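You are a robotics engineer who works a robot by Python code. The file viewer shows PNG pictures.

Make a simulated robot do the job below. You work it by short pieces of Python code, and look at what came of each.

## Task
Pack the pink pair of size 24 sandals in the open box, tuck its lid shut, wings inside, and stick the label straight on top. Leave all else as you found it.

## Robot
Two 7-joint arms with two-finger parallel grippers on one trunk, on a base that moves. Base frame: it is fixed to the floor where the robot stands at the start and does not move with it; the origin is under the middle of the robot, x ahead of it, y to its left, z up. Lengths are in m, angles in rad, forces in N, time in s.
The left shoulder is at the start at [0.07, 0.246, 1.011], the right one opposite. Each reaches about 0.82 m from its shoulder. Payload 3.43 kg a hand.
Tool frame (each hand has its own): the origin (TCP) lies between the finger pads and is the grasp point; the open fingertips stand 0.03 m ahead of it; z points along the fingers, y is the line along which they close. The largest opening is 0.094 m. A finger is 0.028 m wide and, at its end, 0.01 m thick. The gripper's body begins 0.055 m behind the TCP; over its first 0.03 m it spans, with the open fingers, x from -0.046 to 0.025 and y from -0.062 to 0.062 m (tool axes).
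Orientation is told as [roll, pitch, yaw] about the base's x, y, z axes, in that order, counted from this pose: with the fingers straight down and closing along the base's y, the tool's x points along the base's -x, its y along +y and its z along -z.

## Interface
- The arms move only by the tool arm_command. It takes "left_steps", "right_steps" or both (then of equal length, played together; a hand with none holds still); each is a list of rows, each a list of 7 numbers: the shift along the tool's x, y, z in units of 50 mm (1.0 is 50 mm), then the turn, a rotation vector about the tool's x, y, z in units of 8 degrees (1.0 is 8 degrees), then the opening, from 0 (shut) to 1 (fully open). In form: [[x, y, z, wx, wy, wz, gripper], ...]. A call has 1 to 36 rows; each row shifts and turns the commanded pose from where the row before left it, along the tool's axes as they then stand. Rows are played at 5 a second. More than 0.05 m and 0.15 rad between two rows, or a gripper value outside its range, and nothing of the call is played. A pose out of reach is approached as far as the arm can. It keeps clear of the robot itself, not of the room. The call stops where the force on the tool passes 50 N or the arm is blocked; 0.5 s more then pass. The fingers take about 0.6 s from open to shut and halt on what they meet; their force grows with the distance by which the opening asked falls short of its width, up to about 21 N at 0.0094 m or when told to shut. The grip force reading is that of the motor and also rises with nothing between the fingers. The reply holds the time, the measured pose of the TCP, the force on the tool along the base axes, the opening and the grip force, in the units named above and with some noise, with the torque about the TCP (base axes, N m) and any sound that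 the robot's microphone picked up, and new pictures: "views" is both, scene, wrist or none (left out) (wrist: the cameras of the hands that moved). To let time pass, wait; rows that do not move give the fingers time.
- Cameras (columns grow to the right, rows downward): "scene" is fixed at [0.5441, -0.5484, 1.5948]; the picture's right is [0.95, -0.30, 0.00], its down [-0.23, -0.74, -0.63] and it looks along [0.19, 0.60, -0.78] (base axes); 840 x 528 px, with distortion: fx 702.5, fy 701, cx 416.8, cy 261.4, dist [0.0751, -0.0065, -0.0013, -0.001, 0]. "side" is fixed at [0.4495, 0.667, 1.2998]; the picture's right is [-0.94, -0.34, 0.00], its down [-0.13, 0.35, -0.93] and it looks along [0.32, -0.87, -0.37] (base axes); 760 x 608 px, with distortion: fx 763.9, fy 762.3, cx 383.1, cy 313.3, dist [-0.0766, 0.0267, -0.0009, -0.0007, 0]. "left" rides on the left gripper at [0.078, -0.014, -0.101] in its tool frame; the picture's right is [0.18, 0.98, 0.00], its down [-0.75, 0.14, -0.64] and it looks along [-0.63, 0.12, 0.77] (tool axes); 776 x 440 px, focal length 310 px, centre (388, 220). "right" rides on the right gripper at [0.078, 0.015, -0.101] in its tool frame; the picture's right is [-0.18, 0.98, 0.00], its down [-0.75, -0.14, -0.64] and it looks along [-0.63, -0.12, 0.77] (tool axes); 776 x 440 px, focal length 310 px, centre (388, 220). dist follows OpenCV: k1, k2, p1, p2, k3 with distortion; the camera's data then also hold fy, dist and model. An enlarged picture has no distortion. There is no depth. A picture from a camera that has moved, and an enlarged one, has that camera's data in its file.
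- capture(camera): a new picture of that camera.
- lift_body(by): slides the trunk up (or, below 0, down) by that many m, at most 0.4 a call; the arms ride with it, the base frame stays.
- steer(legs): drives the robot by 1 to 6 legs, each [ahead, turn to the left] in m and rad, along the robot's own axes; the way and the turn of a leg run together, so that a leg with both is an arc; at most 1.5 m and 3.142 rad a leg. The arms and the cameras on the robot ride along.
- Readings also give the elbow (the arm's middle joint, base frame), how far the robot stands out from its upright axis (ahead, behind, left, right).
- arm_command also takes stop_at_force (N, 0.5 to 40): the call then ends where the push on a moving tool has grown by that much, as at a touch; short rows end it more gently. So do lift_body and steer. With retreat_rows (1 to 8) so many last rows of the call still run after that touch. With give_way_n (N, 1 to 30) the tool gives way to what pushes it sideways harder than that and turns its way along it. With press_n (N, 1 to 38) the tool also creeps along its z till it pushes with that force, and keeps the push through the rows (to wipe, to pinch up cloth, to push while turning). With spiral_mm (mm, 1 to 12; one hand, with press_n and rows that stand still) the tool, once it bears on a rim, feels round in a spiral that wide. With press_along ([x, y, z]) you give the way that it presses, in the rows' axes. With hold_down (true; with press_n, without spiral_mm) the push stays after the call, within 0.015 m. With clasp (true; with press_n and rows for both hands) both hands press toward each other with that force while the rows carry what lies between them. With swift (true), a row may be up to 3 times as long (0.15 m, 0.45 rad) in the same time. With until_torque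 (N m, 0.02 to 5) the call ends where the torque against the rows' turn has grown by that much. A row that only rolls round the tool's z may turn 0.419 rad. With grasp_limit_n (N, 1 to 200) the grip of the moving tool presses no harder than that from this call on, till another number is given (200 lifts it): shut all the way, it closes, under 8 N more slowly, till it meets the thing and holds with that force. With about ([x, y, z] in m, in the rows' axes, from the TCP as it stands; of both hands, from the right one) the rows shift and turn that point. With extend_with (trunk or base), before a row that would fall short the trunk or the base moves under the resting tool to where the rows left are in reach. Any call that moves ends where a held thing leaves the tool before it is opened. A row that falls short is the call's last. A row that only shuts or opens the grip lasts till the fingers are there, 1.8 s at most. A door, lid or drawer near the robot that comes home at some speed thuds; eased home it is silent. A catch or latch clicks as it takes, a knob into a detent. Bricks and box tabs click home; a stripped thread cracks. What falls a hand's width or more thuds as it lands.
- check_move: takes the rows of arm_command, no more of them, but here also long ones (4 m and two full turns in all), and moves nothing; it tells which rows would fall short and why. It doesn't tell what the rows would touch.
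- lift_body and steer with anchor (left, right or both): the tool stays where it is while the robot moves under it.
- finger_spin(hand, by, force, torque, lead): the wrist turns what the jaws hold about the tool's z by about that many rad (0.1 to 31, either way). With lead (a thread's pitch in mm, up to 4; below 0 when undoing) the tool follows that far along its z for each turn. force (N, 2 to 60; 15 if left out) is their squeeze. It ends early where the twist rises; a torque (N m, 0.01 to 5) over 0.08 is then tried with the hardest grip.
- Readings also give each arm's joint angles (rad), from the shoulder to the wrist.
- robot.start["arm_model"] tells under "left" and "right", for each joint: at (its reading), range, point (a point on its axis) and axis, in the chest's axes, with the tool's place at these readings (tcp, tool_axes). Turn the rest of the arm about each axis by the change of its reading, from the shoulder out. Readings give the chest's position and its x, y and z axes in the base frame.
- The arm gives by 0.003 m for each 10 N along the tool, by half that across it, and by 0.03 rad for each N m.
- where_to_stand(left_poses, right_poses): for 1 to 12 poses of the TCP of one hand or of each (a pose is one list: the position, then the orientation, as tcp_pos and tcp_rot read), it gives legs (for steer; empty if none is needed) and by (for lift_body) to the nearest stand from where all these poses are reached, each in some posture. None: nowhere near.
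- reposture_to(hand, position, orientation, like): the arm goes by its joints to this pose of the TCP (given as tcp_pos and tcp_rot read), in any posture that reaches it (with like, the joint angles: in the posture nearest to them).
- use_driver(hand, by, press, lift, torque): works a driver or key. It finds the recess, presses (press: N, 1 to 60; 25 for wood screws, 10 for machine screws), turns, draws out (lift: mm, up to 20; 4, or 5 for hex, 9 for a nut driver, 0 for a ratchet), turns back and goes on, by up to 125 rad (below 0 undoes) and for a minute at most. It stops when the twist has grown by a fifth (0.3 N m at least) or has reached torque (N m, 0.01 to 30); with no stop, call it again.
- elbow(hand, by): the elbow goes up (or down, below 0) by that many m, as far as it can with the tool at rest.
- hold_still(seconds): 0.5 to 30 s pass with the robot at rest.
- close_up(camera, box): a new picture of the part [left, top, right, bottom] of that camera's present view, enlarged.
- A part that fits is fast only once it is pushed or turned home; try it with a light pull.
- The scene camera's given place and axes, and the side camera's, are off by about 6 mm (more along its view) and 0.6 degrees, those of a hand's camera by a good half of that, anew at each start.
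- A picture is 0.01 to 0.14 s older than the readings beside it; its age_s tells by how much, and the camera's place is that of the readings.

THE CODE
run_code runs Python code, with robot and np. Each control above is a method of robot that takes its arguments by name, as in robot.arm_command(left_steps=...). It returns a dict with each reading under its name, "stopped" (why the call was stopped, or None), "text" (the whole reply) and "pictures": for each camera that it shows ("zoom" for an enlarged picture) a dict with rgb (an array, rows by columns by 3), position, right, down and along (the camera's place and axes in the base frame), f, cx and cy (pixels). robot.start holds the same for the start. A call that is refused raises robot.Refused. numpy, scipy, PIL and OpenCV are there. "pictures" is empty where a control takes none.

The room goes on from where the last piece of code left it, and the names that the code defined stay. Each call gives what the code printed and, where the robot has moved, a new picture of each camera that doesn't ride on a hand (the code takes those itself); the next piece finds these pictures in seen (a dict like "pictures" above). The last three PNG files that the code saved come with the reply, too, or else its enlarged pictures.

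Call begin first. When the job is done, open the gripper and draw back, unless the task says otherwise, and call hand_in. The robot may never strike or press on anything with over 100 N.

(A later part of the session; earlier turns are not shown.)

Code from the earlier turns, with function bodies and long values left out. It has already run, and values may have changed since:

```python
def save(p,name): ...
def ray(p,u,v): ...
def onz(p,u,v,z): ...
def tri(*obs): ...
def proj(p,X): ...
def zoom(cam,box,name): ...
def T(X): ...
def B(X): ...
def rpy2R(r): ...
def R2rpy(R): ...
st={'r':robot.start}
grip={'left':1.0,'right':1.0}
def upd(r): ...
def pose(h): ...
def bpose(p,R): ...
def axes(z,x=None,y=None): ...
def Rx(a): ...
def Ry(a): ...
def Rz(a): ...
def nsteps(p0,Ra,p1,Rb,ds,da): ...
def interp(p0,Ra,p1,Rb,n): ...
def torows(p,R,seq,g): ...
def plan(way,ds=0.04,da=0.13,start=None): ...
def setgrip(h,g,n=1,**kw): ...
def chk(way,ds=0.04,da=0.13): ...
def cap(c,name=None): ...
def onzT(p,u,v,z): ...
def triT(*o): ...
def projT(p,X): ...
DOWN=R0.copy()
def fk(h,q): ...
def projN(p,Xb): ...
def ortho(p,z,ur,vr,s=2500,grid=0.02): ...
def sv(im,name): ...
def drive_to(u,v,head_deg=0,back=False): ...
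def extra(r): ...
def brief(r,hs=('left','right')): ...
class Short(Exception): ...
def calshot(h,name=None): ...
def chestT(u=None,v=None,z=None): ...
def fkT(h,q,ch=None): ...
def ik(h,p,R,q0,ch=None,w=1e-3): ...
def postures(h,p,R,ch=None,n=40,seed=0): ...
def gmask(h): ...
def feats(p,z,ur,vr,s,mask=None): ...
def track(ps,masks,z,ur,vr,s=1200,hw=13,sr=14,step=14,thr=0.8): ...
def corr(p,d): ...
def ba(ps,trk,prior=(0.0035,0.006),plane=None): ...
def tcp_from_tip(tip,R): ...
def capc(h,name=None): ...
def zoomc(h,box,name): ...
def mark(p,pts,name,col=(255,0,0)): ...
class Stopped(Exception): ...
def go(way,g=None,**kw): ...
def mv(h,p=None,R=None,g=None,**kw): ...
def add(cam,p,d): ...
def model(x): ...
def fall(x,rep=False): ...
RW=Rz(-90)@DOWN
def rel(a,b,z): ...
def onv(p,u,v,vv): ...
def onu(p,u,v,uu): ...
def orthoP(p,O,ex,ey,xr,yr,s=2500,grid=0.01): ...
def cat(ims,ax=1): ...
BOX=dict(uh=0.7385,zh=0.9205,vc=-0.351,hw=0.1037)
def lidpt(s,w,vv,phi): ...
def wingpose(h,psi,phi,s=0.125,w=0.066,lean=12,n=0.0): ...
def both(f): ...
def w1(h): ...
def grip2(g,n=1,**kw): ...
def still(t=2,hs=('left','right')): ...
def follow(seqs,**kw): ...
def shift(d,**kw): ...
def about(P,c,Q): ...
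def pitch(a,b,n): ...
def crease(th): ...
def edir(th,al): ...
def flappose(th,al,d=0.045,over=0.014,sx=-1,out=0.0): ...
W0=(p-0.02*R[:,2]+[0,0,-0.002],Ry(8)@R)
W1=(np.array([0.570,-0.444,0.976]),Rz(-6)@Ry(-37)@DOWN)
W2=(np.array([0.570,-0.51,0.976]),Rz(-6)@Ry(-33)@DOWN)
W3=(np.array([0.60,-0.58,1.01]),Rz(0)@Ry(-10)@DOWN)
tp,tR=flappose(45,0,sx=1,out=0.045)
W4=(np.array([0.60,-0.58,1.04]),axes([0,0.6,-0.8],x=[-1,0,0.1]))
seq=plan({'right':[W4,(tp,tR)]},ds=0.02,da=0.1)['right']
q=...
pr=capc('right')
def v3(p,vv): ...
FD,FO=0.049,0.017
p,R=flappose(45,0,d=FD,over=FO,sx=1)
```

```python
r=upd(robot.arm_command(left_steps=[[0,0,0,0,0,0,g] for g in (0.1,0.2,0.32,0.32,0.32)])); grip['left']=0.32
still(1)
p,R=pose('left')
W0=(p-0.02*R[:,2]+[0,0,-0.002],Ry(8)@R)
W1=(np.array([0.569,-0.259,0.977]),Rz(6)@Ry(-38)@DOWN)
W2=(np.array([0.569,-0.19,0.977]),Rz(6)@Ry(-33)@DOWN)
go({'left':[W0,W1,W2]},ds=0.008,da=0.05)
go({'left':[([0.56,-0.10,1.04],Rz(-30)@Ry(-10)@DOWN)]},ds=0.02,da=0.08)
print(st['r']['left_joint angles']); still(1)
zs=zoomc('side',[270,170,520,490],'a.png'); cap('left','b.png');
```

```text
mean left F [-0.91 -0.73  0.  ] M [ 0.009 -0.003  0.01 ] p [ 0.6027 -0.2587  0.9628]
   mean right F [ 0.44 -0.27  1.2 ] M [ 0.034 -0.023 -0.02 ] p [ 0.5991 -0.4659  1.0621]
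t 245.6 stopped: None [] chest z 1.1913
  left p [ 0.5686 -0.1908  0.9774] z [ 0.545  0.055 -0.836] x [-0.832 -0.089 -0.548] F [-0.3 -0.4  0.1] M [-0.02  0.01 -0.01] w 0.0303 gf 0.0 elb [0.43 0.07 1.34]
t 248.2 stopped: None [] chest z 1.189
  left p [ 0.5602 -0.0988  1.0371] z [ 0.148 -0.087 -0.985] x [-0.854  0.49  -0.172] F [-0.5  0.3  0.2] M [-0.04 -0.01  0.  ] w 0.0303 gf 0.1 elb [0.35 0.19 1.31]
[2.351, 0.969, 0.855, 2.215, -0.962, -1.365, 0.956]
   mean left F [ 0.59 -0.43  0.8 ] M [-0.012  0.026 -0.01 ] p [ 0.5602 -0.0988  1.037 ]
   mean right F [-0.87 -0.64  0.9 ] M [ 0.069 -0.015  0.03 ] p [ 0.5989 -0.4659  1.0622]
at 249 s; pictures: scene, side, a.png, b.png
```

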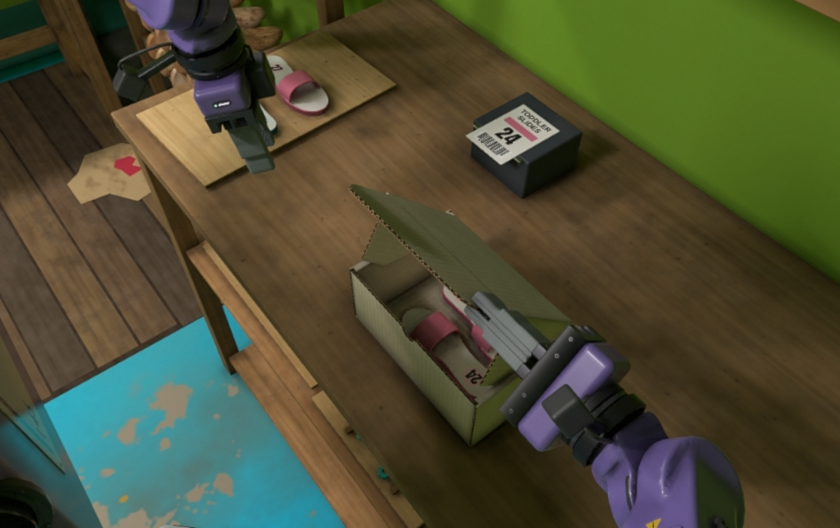

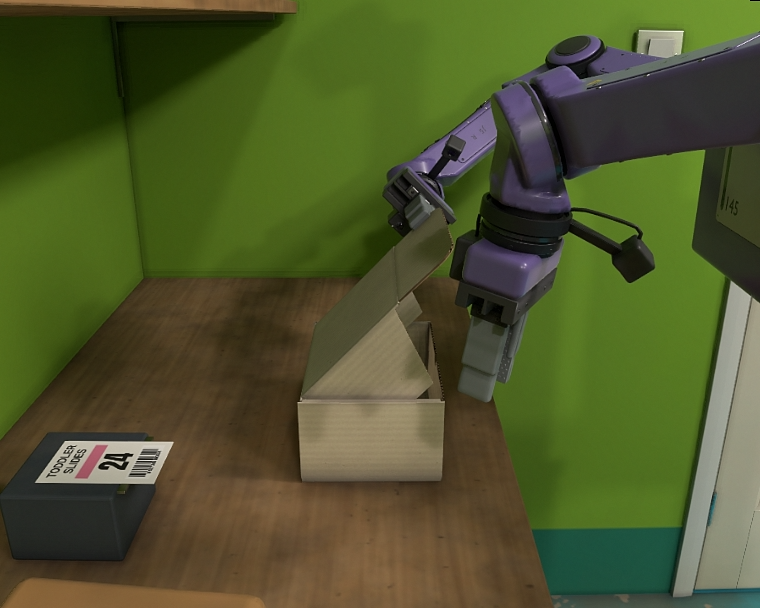

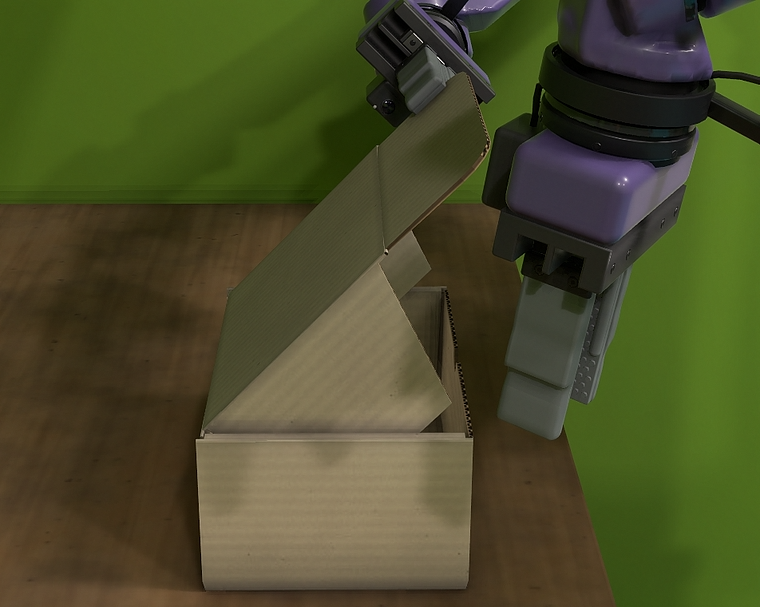

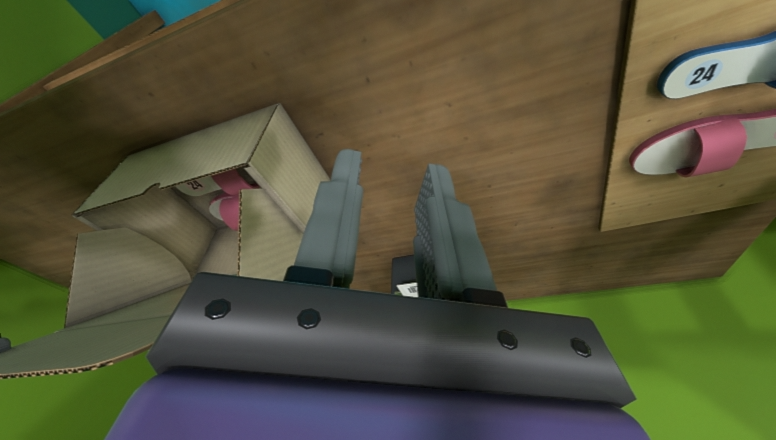

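```python
def meas(name='a.png'):
    z=zoomc('side',[270,190,520,490],'x.png')
    sv(orthoP(z,[0,-0.247,0],[1,0,0],[0,0,1],(0.78,0.54),(0.81,1.09),3000),name); return z
go({'left':[([0.50,-0.05,1.06],Rz(-30)@DOWN)]},ds=0.03)
meas('a.png')
PF=pose('right')
CR0=np.array([0.6345,0,1.0285]); HG=np.array([0.7392,0,0.9205])
def flapmove(dth,dal):
    "lid lowered by dth, flap folded by dal, from the state at gripping"
    P=about(PF,CR0,Ry(-dal)); return about(P,HG,Ry(-dth))
follow({'right':[flapmove(0,a) for a in np.linspace(0,40,14)]}); still(1,['right'])
meas('b.png'); cap('right','c.png');
```

```text
t 250.5 stopped: None [] chest z 1.189
  left p [ 0.5015 -0.053   1.063 ] z [ 0.007  0.    -1.   ] x [-0.866  0.5   -0.006] F [ 0.5 -0.5 -0.2] M [ 0.03 -0.02 -0.03] w 0.0303 gf 0.0 elb [0.3  0.22 1.3 ]
t 253.7 stopped: None [] chest z 1.189
  right p [ 0.5846 -0.4641  1.0321] z [-0.003  1.    -0.003] x [-0.996 -0.003  0.094] F [-0.6  0.2  0.5] M [0.04 0.24 0.09] w 0.0024 gf 13.1 elb [ 0.33 -0.79  1.2 ]
   err right [-0.7  1.7  0.7] [-0.23  0.58  0.07]
   mean right F [ 0.08 -0.67 -1.  ] M [0.054 0.236 0.05 ] p [ 0.5848 -0.4645  1.0319]
at 255 s; pictures: scene, side, x.png, b.png, c.png
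```

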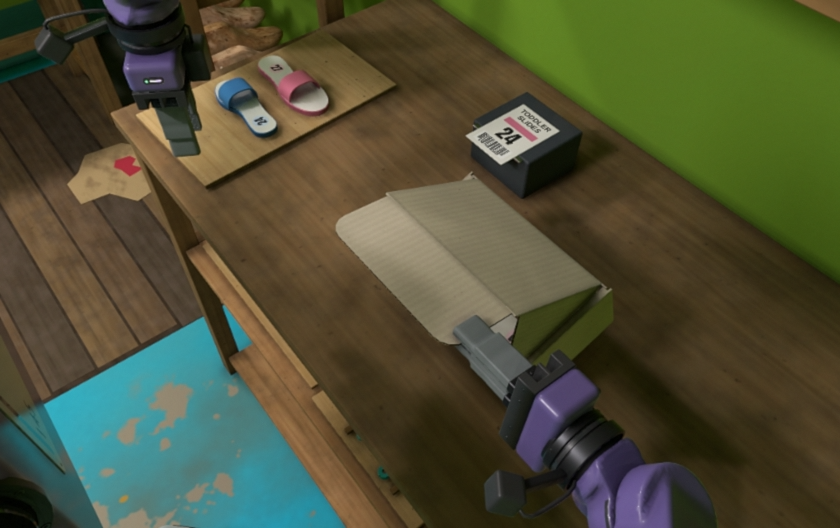

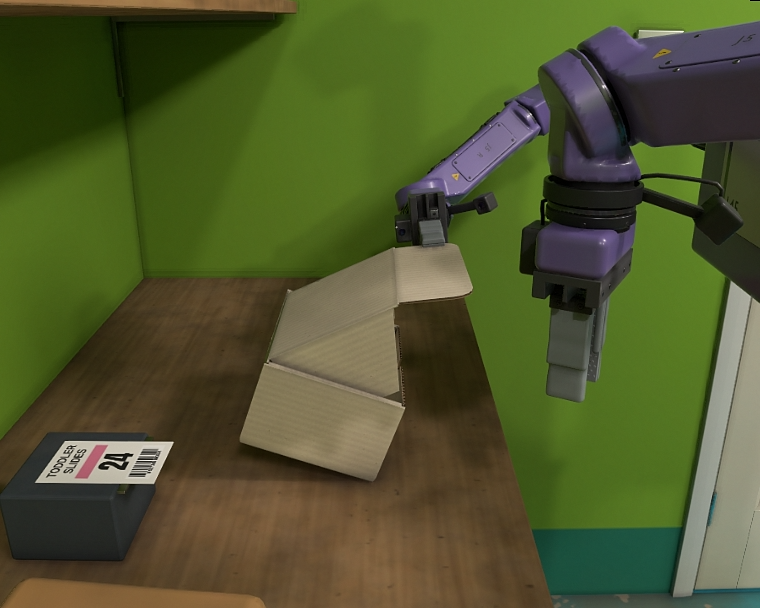

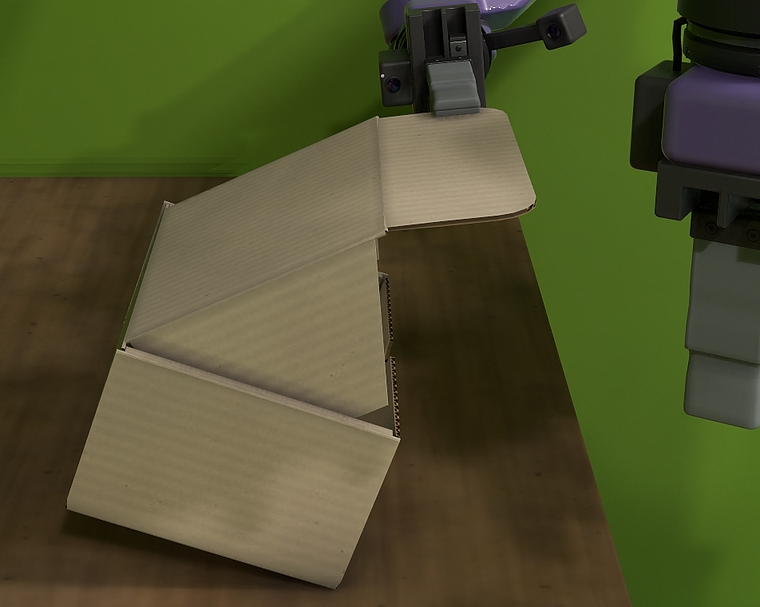

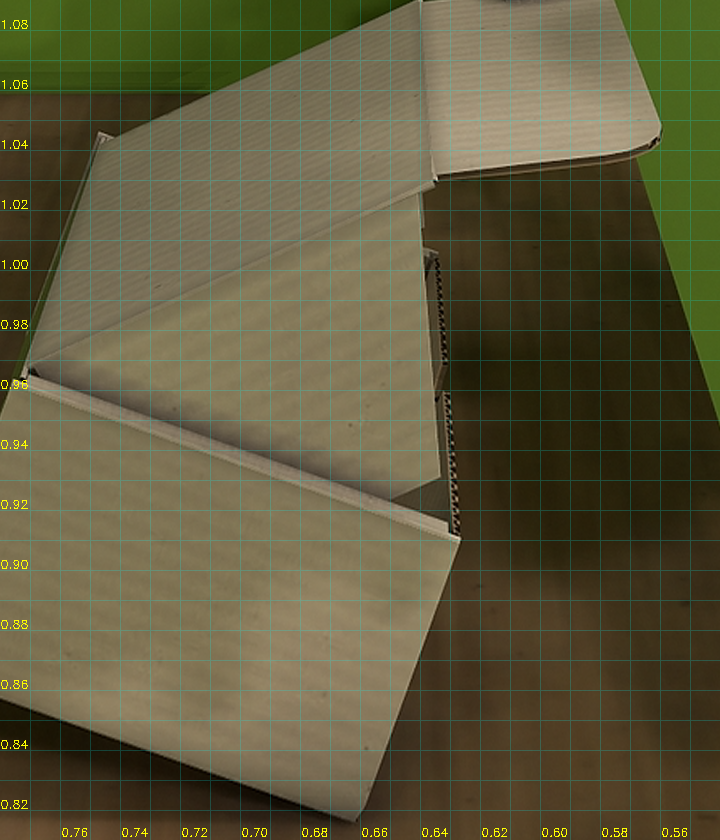

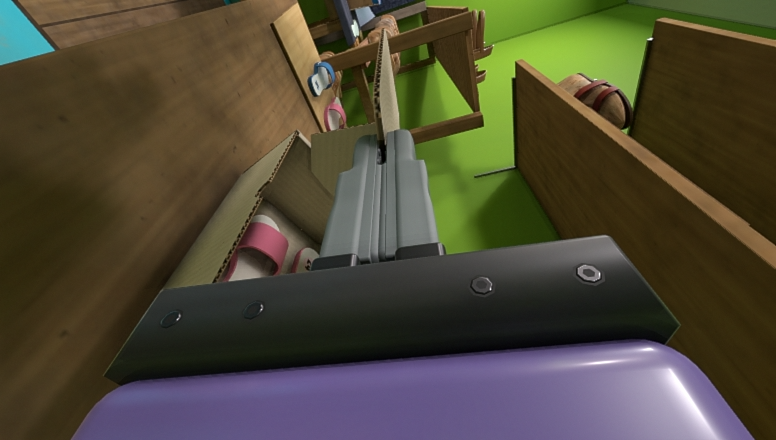

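```python
follow({'right':[flapmove(0,a) for a in np.linspace(40,16,17)]}); still(1,['right'])
meas('a.png')
follow({'right':[flapmove(0,a) for a in np.linspace(16,6,9)]}); still(1,['right'])
meas('b.png'); cap('right','c.png');
```

```text
t 258.3 stopped: None [] chest z 1.189
  right p [ 0.5895 -0.4649  1.0521] z [ 0.004  1.    -0.002] x [-0.879  0.004  0.478] F [0.1 0.7 1.5] M [ 0.07 -0.14 -0.12] w 0.0024 gf 12.3 elb [ 0.33 -0.79  1.21]
   err right [-1.2  0.9  1. ] [-0.2  -0.27 -0.31]
   mean right F [-0.2   0.61  1.9 ] M [ 0.115 -0.181 -0.08 ] p [ 0.5897 -0.465   1.0517]
t 261.5 stopped: None [] chest z 1.189
  right p [ 0.5952 -0.4644  1.0581] z [-0.001  1.     0.002] x [-0.783 -0.002  0.622] F [0.6 1.  1.9] M [ 0.07 -0.25 -0.03] w 0.0024 gf 13.0 elb [ 0.33 -0.78  1.22]
   err right [-0.1  1.4 -0.3] [-0.02 -0.36 -0.02]
   mean right F [1.65 0.14 1.7 ] M [ 0.114 -0.212 -0.04 ] p [ 0.5951 -0.4644  1.0579]
at 262 s; pictures: scene, side, x.png, b.png, c.png
```

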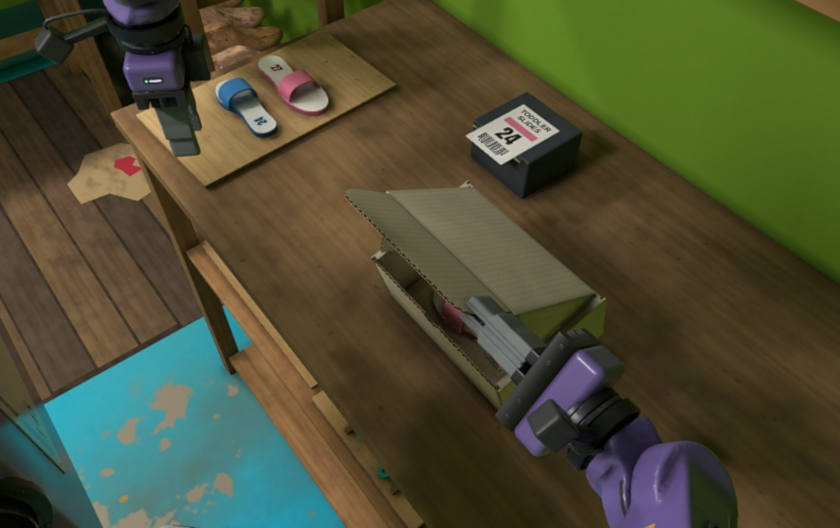

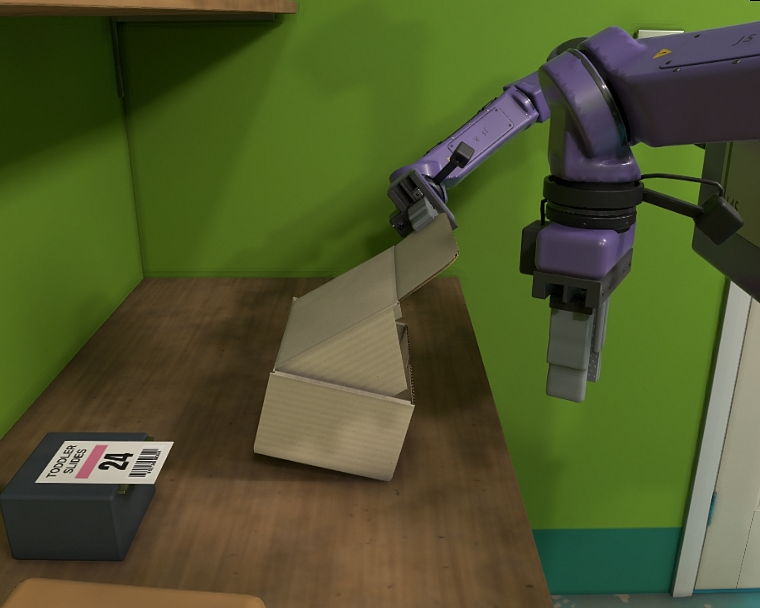

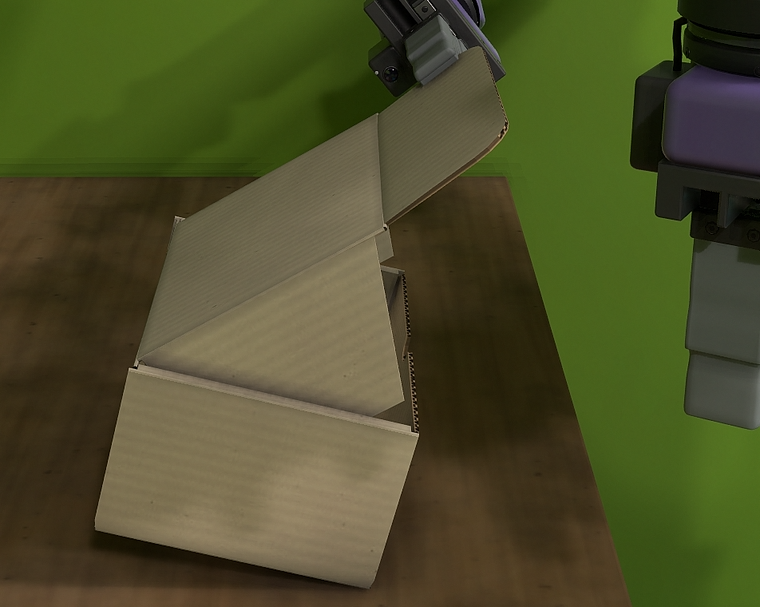

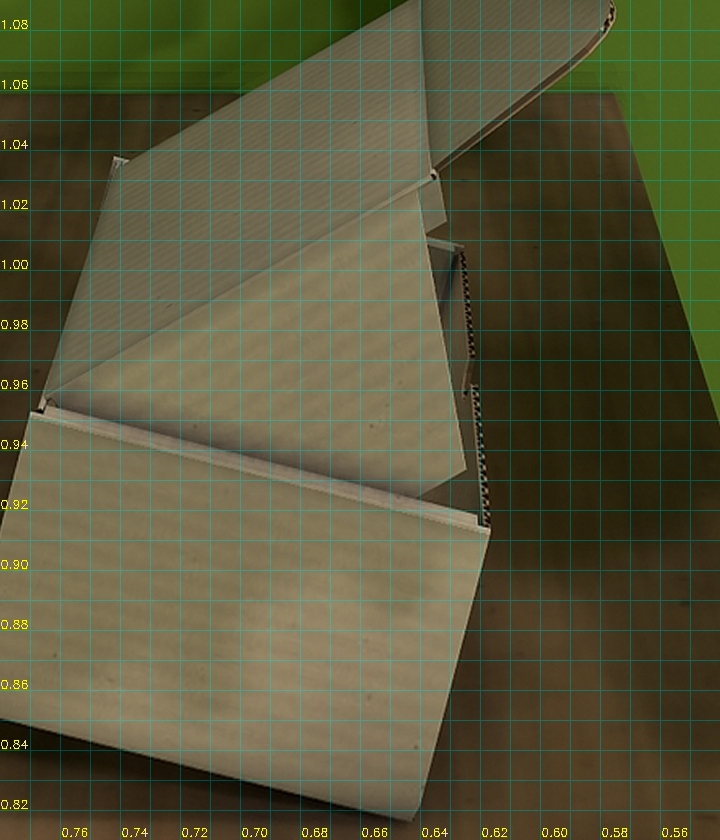

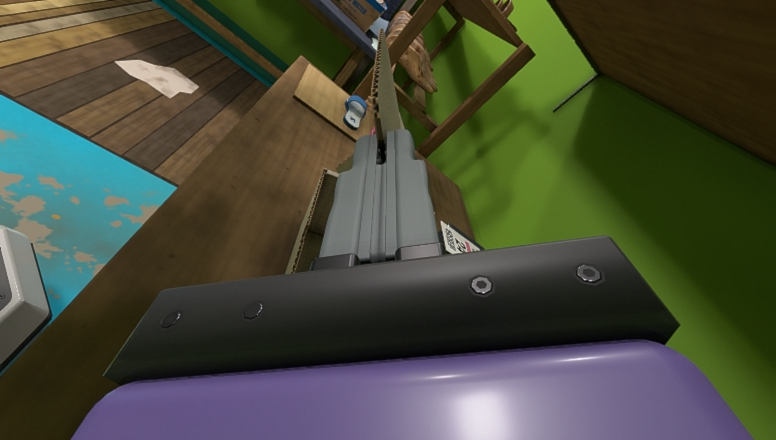

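```python
z=zoomc('side',[270,190,520,490],'x.png')
for n,a,vv in [('BL',(128,368),-0.239),('FL',(419,434),-0.239),('BLb',(95,530),-0.239),('FLb',(372,588),-0.239),('crease L',(386,228),-0.251),('hinge L',(137,362),-0.251),('crease R',(380,114),-0.458)]: print(n,onv(z,*a,vv))
PIV=onv(z,372,588,-0.239)*[1,0,1]; CR1=np.array([0.635,0,1.030]); P1=pose('right')
def setdown(t): return about(about(P1,CR1,Ry(-9*min(1,1.5*t))),PIV,Ry(14.0*t))
follow({'right':[setdown(t) for t in np.linspace(0,0.85,18)]}); still(1,['right'])
meas('b.png');
```

```text
BL [ 0.769  -0.239   0.9564]
FL [ 0.6167 -0.239   0.9177]
BLb [ 0.792  -0.239   0.8589]
FLb [ 0.6412 -0.239   0.8219]
crease L [ 0.6349 -0.251   1.0298]
hinge L [ 0.766  -0.251   0.9542]
crease R [ 0.6345 -0.458   1.0302]
t 266.3 stopped: None [] chest z 1.1901
  right p [ 0.638  -0.4651  1.0579] z [-0.004  1.     0.009] x [-0.747 -0.009  0.665] F [-2.5 -0.1  5. ] M [ 0.09 -0.02  0.1 ] w 0.0023 gf 12.5 elb [ 0.37 -0.76  1.22]
   err right [-1.6 -0.7  1.2] [0.38 0.31 0.29]
   mean right F [-0.83  0.94  2.9 ] M [ 0.173 -0.021  0.18 ] p [ 0.6406 -0.4645  1.0585]
at 267 s; pictures: scene, side, x.png, b.png
```

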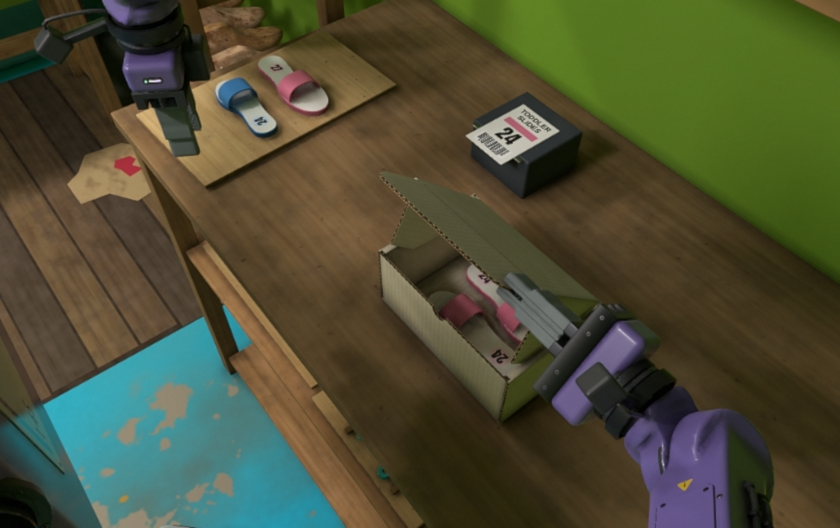

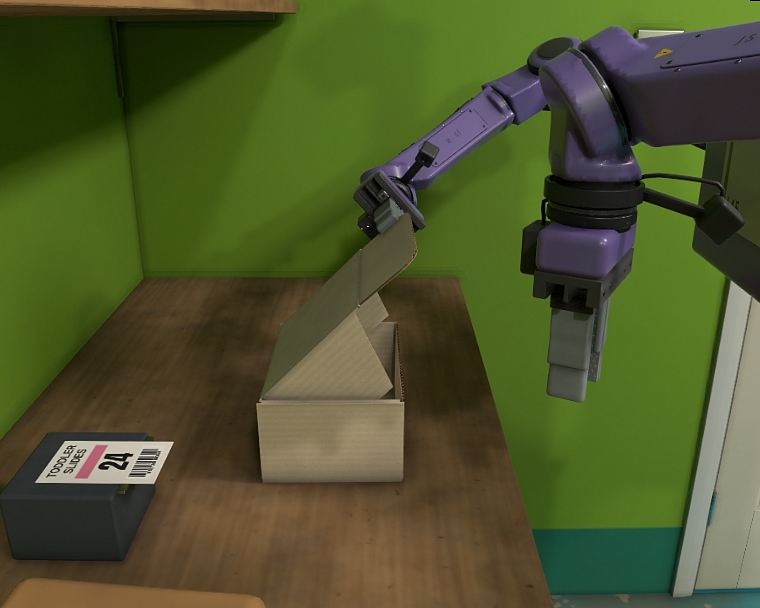

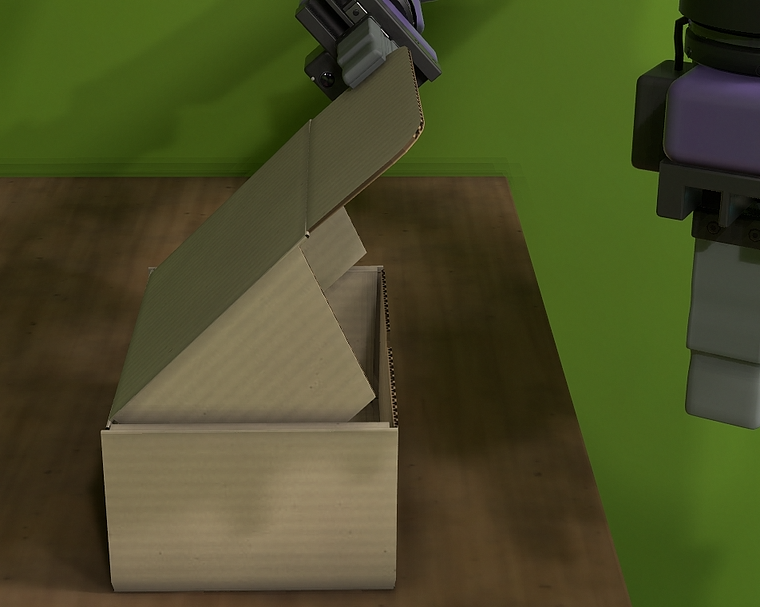

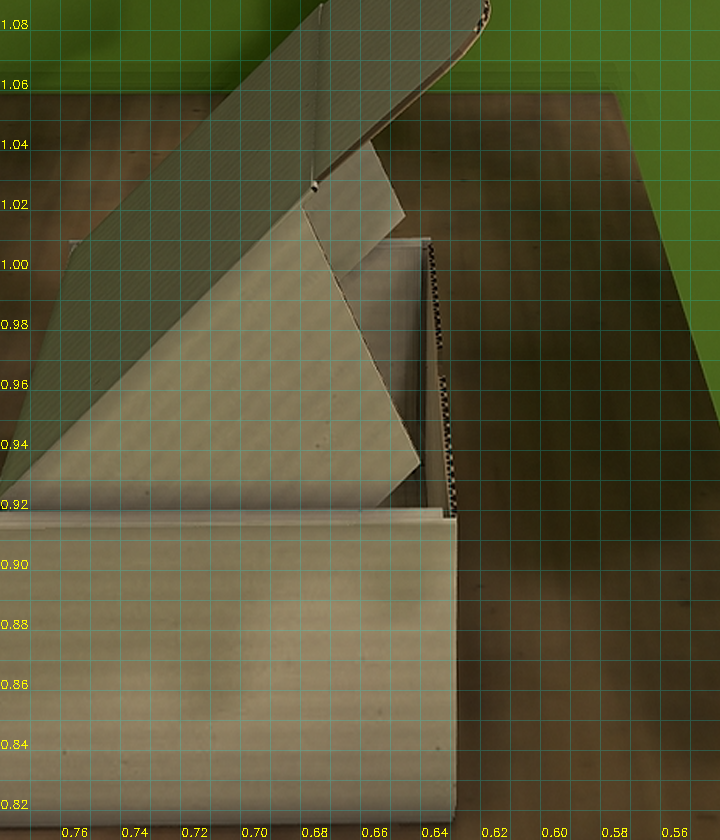

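```python
shift({'right':[0,0,0.0012]}); still(1,['right'])
z=zoomc('side',[270,190,520,490],'x.png')
for n,a,vv in [('BL',(101,431),-0.239),('FL',(398,429),-0.239),('BLb',(113,591),-0.239),('FLb',(395,589),-0.239),('crease L',(307,235),-0.251),('hinge L',(109,422),-0.251),('crease R',(312,120),-0.458),('FR',(383,267),-0.47)]: print(n,onv(z,*a,vv))
HG=np.array([0.7825,0,0.9205]); th=44
nl=np.array([np.sin(np.radians(th)),0,np.cos(np.radians(th))]); el=edir(th,0)
RB=Rx(-30)@RW; print(RB)
cpt=v3(HG+0.025*el+0.0015*nl,-0.275)
tcpB=cpt-RB@np.array([0.013,-0.009,0.028])
go({'left':[([0.62,-0.08,1.08],Rx(-10)@Rz(-70)@DOWN),([0.76,-0.16,1.05],RB),(tcpB+0.025*nl,RB)]},g=0.0,ds=0.03,grasp_limit_n=10)
zoom('side',[230,190,520,490],'a.png');zoom('scene',[380,100,620,300],'b.png');cap('left','c.png');
```

```text
t 267.7 stopped: None [] chest z 1.1901
  right p [ 0.6406 -0.4645  1.0585] z [-0.003  1.     0.008] x [-0.747 -0.008  0.665] F [-1.2 -0.1  1.7] M [ 0.11 -0.03  0.14] w 0.0023 gf 13.0 elb [ 0.37 -0.76  1.22]
   mean right F [0.33 0.62 1.2 ] M [ 0.063 -0.002  0.14 ] p [ 0.641  -0.4647  1.0588]
BL [ 0.7852 -0.239   0.9195]
FL [ 0.6279 -0.239   0.9207]
BLb [ 0.7844 -0.239   0.82  ]
FLb [ 0.6284 -0.239   0.8212]
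crease L [ 0.6753 -0.251   1.026 ]
hinge L [ 0.7828 -0.251   0.9186]
crease R [ 0.6779 -0.458   1.0262]
FR [ 0.6315 -0.47    0.9204]
[[-0.     1.     0.   ]
 [ 0.866  0.    -0.5  ]
 [-0.5   -0.    -0.866]]
t 272.7 stopped: None [] chest z 1.1899
  left p [ 0.7919 -0.2682  0.9865] z [ 0.    -0.497 -0.868] x [-0.001  0.868 -0.497] F [-0.7 -0.6  1.1] M [ 0.02 -0.02  0.01] w 0.0 gf 9.3 elb [ 0.49 -0.02  1.2 ]
at 273 s; pictures: scene, side, a.png, b.png, c.png
```

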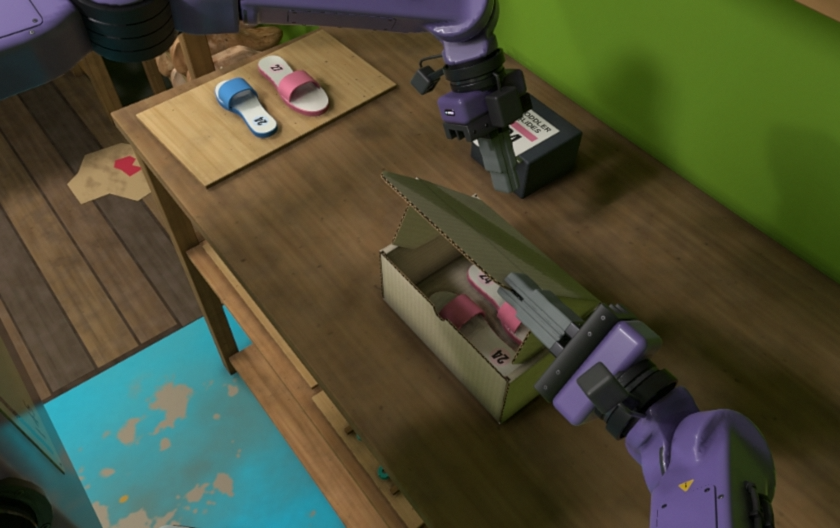

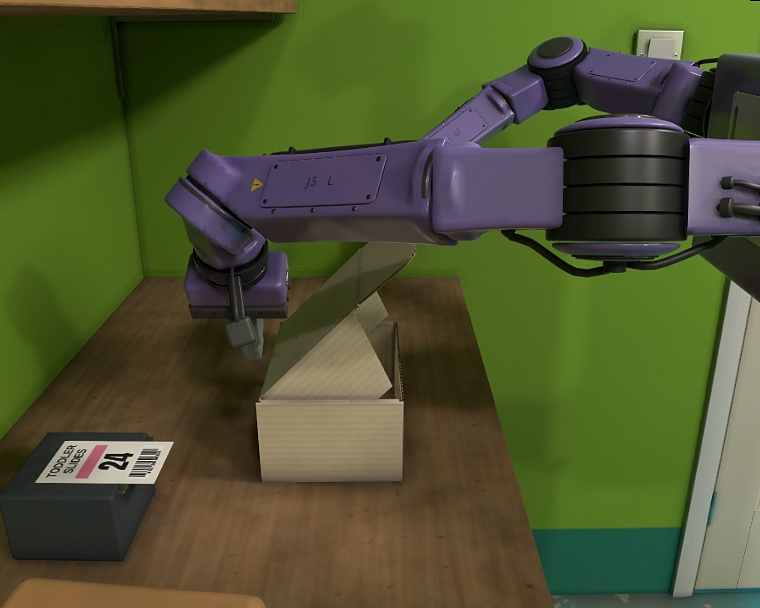

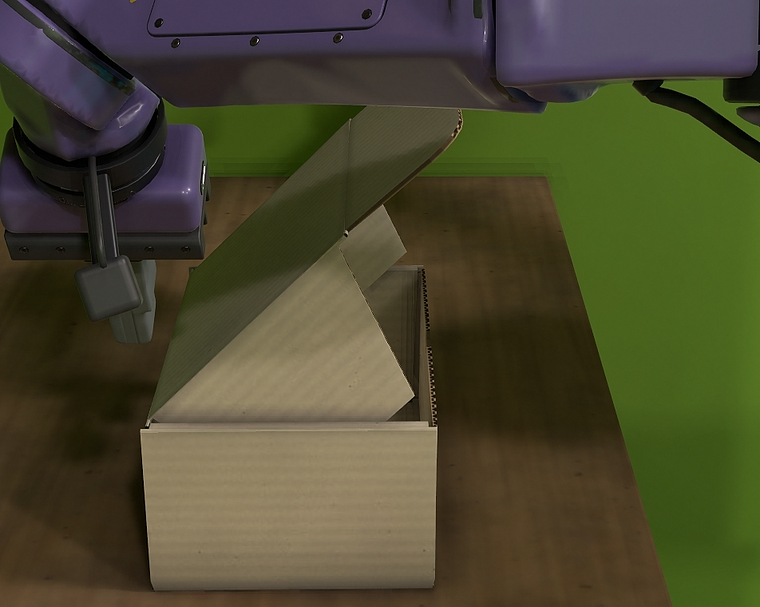

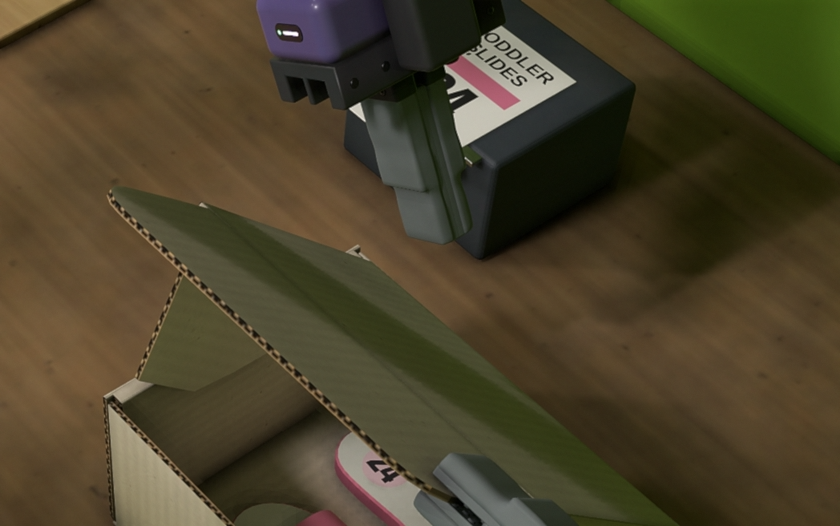

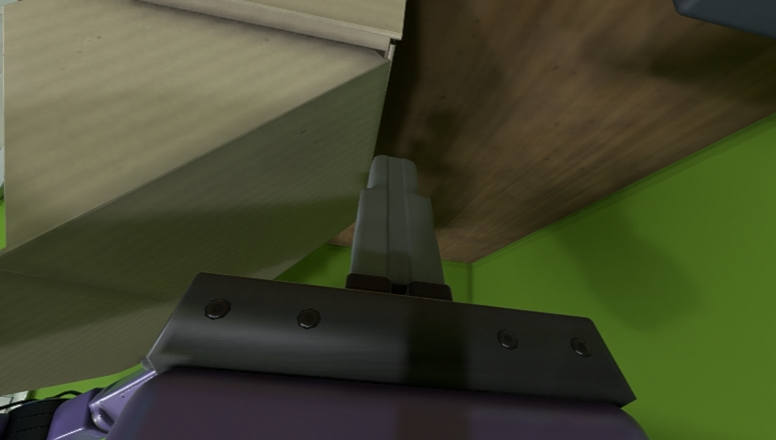

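```python
mv('left',tcpB+0.006*nl,RB,ds=0.005)
r=mv('left',tcpB-0.003*nl,RB,ds=0.0008,stop_at_force=2.0)
print('depth',(pose('left')[0]-tcpB)@nl); still(1)
PF=pose('right'); CR0=np.array([0.6765,0,1.0270])
print('d along flap',(PF[0]-CR0)@PF[1][:,0],'off plane',(PF[0]-CR0)@PF[1][:,1])
follow({'right':[flapmove(0,a) for a in np.linspace(0,25,11)]}); still(1)
zoom('side',[230,190,520,490],'a.png');
```

```text
t 274.0 stopped: None [] chest z 1.1899
  left p [ 0.7769 -0.273   0.9748] z [ 0.001 -0.497 -0.868] x [-0.002  0.868 -0.497] F [-0.3  0.   0.8] M [0.   0.   0.04] w 0.0 gf 8.9 elb [ 0.49 -0.01  1.19]
t 276.4 stopped: stopped in row 10 (left hand): the force on the tool changed by as much as was asked; the commanded pose now lies on the row's line, as far along as the tool got ["stopped in row 10 (left hand): the force on the tool changed by as much as was asked; the commanded pose now lies on the row's line, as far along as the tool got"] chest z 1.1899
  left p [ 0.7744 -0.272   0.9698] z [ 0.001 -0.505 -0.863] x [-0.006  0.863 -0.505] F [ 1.1 -1.3  2. ] M [-0.   -0.01  0.01] w 0.0 gf 9.4 elb [ 0.49 -0.01  1.2 ]
depth -3.966609099315547e-05
   mean left F [ 0.5  -0.08  0.7 ] M [-0.004 -0.041 -0.01 ] p [ 0.7745 -0.272   0.9698]
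   mean right F [-0.77  0.81  1.1 ] M [0.051 0.024 0.04 ] p [ 0.64   -0.4649  1.059 ]
d along flap 0.04997169361943553 off plane 0.003015689063011604
t 280.0 stopped: None [] chest z 1.1899
  right p [ 0.6301 -0.4667  1.0391] z [-0.008  1.     0.008] x [-0.954 -0.01   0.299] F [-1.1 -0.7 -0.3] M [-0.03  0.31  0.04] w 0.0022 gf 13.5 elb [ 0.36 -0.76  1.21]
   err right [ 0.2 -1.8 -1.5] [-0.01  0.65  0.4 ]
   mean left F [0.26 1.29 1.  ] M [ 0.034 -0.023  0.   ] p [ 0.7746 -0.272   0.9697]
   mean right F [-1.22  0.45  0.6 ] M [-0.033  0.289  0.05 ] p [ 0.6301 -0.4669  1.0389]
at 281 s; pictures: scene, side, a.png
```

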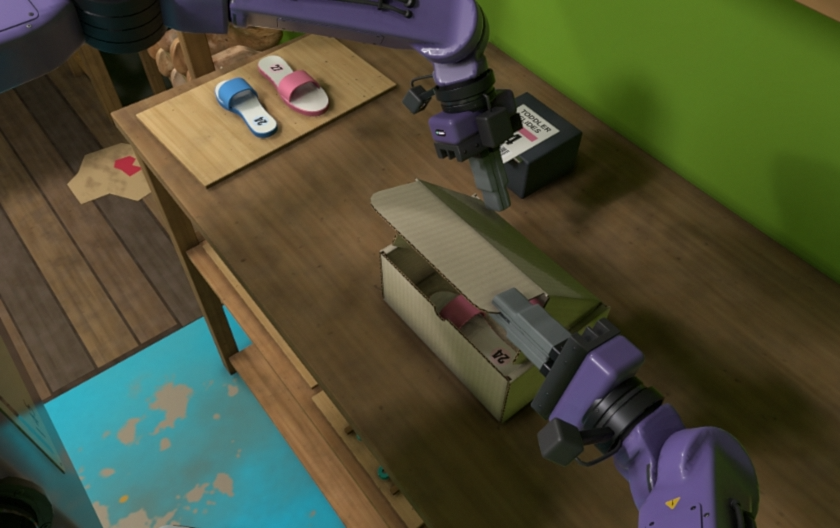

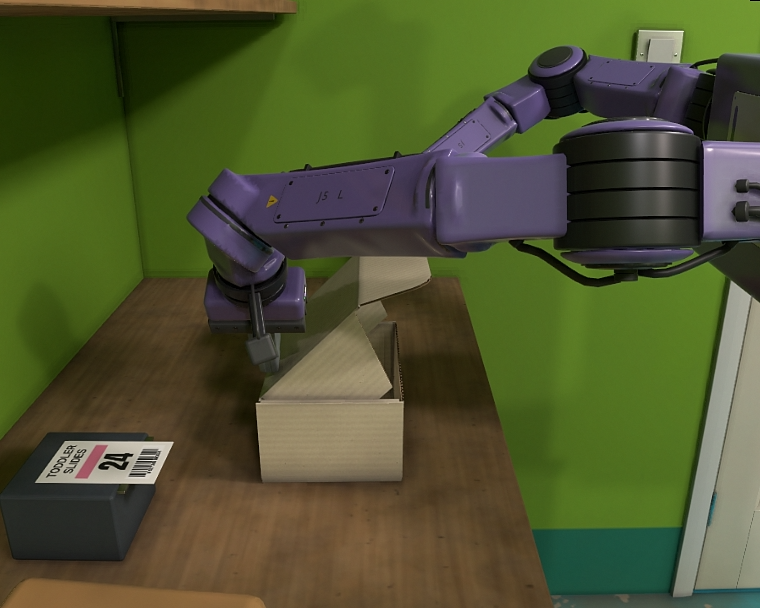

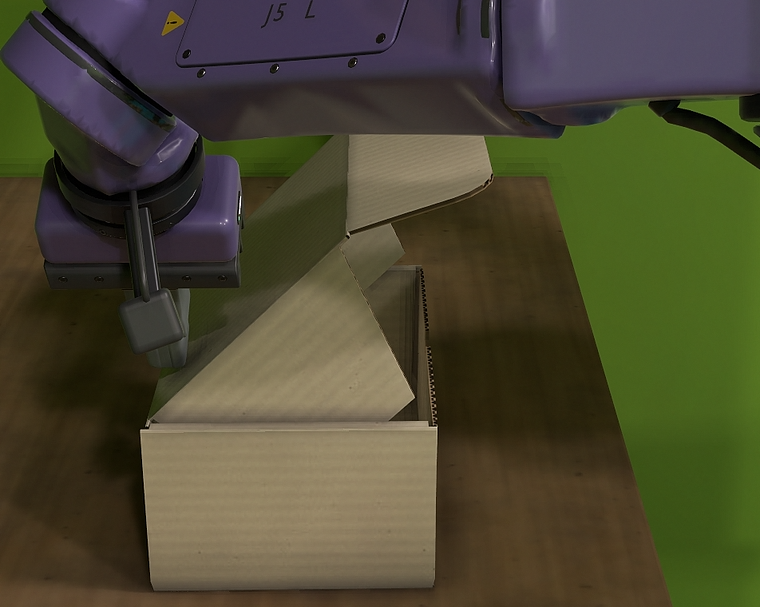

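```python
setgrip('right',0.0,n=2,grasp_limit_n=20)
follow({'right':[flapmove(0,a) for a in np.linspace(25,62,15)]}); still(1)
zoom('side',[230,190,520,490],'a.png')
follow({'right':[flapmove(0,a) for a in np.linspace(62,90,13)]}); still(1)
zoom('side',[300,250,480,440],'b.png'); zoom('scene',[400,220,620,420],'c.png');
```

```text
t 281.9 stopped: None [] chest z 1.1899
  right p [ 0.63   -0.4669  1.039 ] z [-0.007  1.     0.005] x [-0.954 -0.008  0.298] F [-0.1  0.9  0.3] M [0.01 0.27 0.09] w 0.002 gf 21.0 elb [ 0.36 -0.77  1.21]
t 285.1 stopped: None [] chest z 1.1899
  right p [ 0.6308 -0.466   1.0083] z [-0.011  1.     0.007] x [-0.942 -0.008 -0.336] F [-0.7 -0.2 -0.4] M [-0.08  0.23  0.22] w 0.002 gf 20.5 elb [ 0.37 -0.76  1.19]
   err right [-0.4 -1.2 -1.5] [0.05 0.58 0.3 ]
   mean left F [1.46 0.21 1.4 ] M [ 0.003  0.009 -0.03 ] p [ 0.7746 -0.2722  0.9698]
   mean right F [-1.74 -0.11  0.6 ] M [-0.038  0.216  0.19 ] p [ 0.6306 -0.4661  1.0081]
t 289.0 stopped: None [] chest z 1.1899
  right p [ 0.6451 -0.4645  0.9895] z [-0.012  1.     0.001] x [-0.671 -0.007 -0.741] F [ 0.   0.3 -0.4] M [ 0.07  0.22 -0.03] w 0.0022 gf 21.2 elb [ 0.38 -0.75  1.17]
   err right [ 0.6  0.4 -1. ] [-0.07  0.39  0.24]
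   mean left F [-0.18  0.38  1.3 ] M [-0.012  0.026  0.01 ] p [ 0.7748 -0.272   0.97  ]
   mean right F [0.18 0.79 0.1 ] M [-0.006  0.215  0.02 ] p [ 0.645  -0.4646  0.9893]
at 290 s; pictures: scene, side, a.png, b.png, c.png
```

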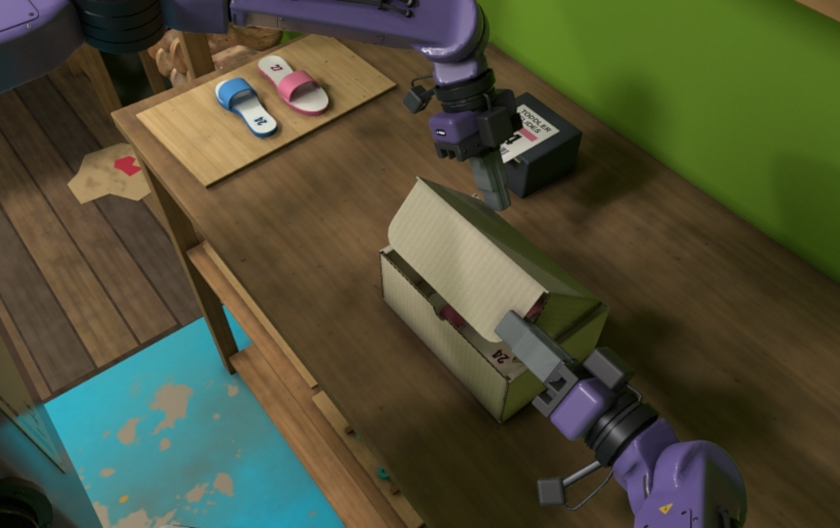

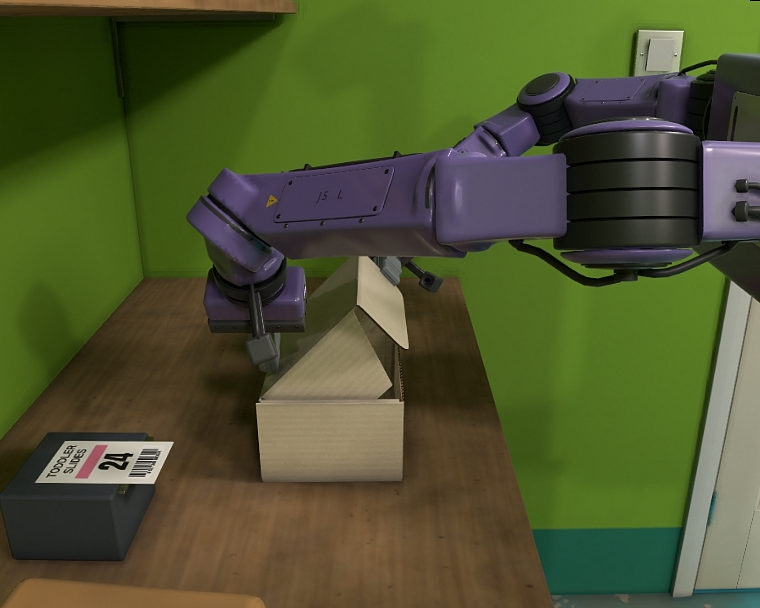

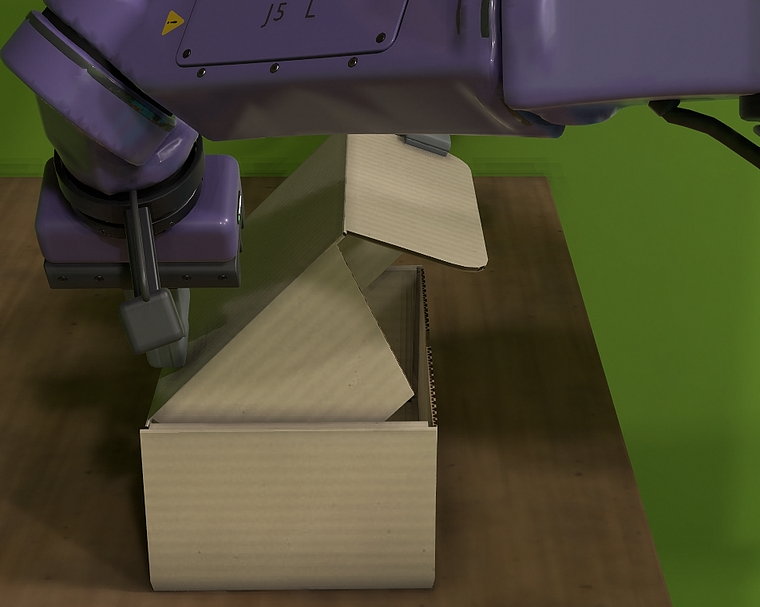

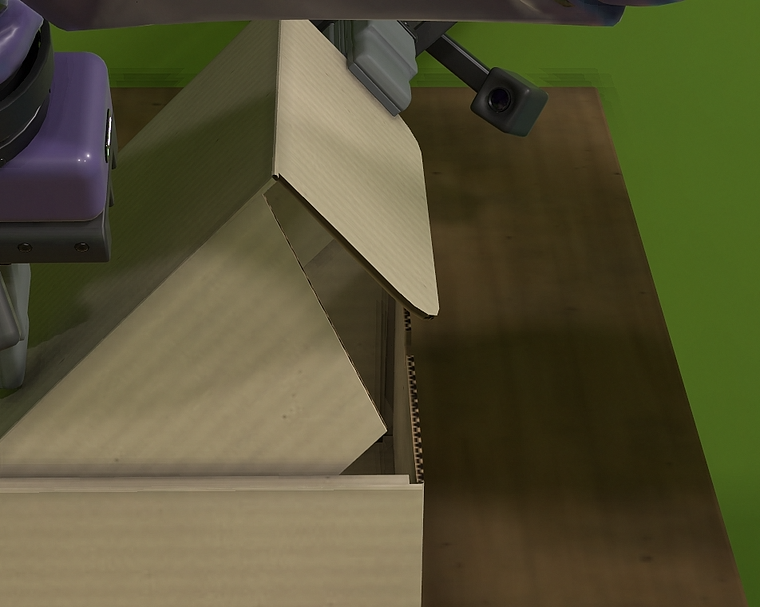

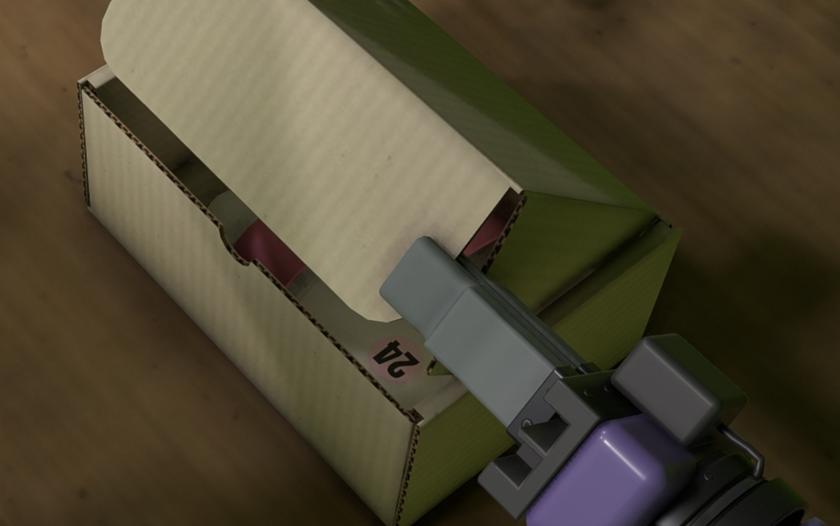

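```python
follow({'right':[flapmove(0,a) for a in np.linspace(90,99,7)]}); still(2)
z=zoomc('side',[300,250,480,440],'x.png'); sv(orthoP(z,[0,-0.25,0],[1,0,0],[0,0,1],(0.74,0.60),(0.90,1.05),5000),'a.png')
zoom('scene',[450,250,590,390],'b.png')
a0=99
for a1 in (88,77,66):
    follow({'right':[flapmove(0,a) for a in np.linspace(a0,a1,6)]}); r=still(2); a0=a1
    if T(r['right_moment'])[1]<0.03: break
AL=a0
zoom('side',[230,190,520,490],'c.png');
```

```text
t 291.6 stopped: None [] chest z 1.1899
  right p [ 0.6516 -0.4652  0.9848] z [-0.016  1.     0.002] x [-0.553 -0.007 -0.833] F [ 0.6 -0.  -0.1] M [0.05 0.23 0.  ] w 0.0022 gf 21.2 elb [ 0.39 -0.75  1.16]
   err right [ 1.  -0.3 -1.2] [0.01 0.79 0.46]
   mean left F [0.75 1.75 0.3 ] M [ 0.041 -0.004  0.01 ] p [ 0.7749 -0.2718  0.97  ]
   mean right F [-0.31  0.33  0.7 ] M [ 0.025  0.214 -0.03 ] p [ 0.6517 -0.4652  0.9847]
t 295.1 stopped: None [] chest z 1.1899
  right p [ 0.6447 -0.4654  0.9903] z [-0.008  1.     0.004] x [-0.692 -0.002 -0.722] F [-0.4  0.   0.5] M [ 0.09  0.01 -0.02] w 0.0022 gf 21.2 elb [ 0.38 -0.75  1.17]
   err right [ 1.5 -0.5 -1.4] [0.08 0.05 0.01]
   mean left F [ 0.21 -0.29  1.  ] M [-0.016 -0.015  0.02 ] p [ 0.7746 -0.2722  0.97  ]
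   mean right F [-0.6  -1.06  2.1 ] M [0.099 0.038 0.   ] p [ 0.6447 -0.4654  0.9903]
t 298.6 stopped: None [] chest z 1.1899
  right p [ 0.6386 -0.4651  0.998 ] z [-0.009  1.     0.005] x [-0.816 -0.004 -0.578] F [ 0.1 -0.4  0.8] M [ 0.09 -0.02 -0.06] w 0.0022 gf 21.1 elb [ 0.38 -0.76  1.17]
   err right [ 1.4 -0.2 -0.7] [ 0.05 -0.06  0.11]
   mean left F [ 0.25 -0.2   0.3 ] M [ 0.009 -0.003  0.01 ] p [ 0.7747 -0.272   0.97  ]
   mean right F [-1.87 -1.34  0.7 ] M [ 0.133  0.015 -0.03 ] p [ 0.6388 -0.465   0.9981]
at 301 s; pictures: scene, side, a.png, b.png, c.png
```

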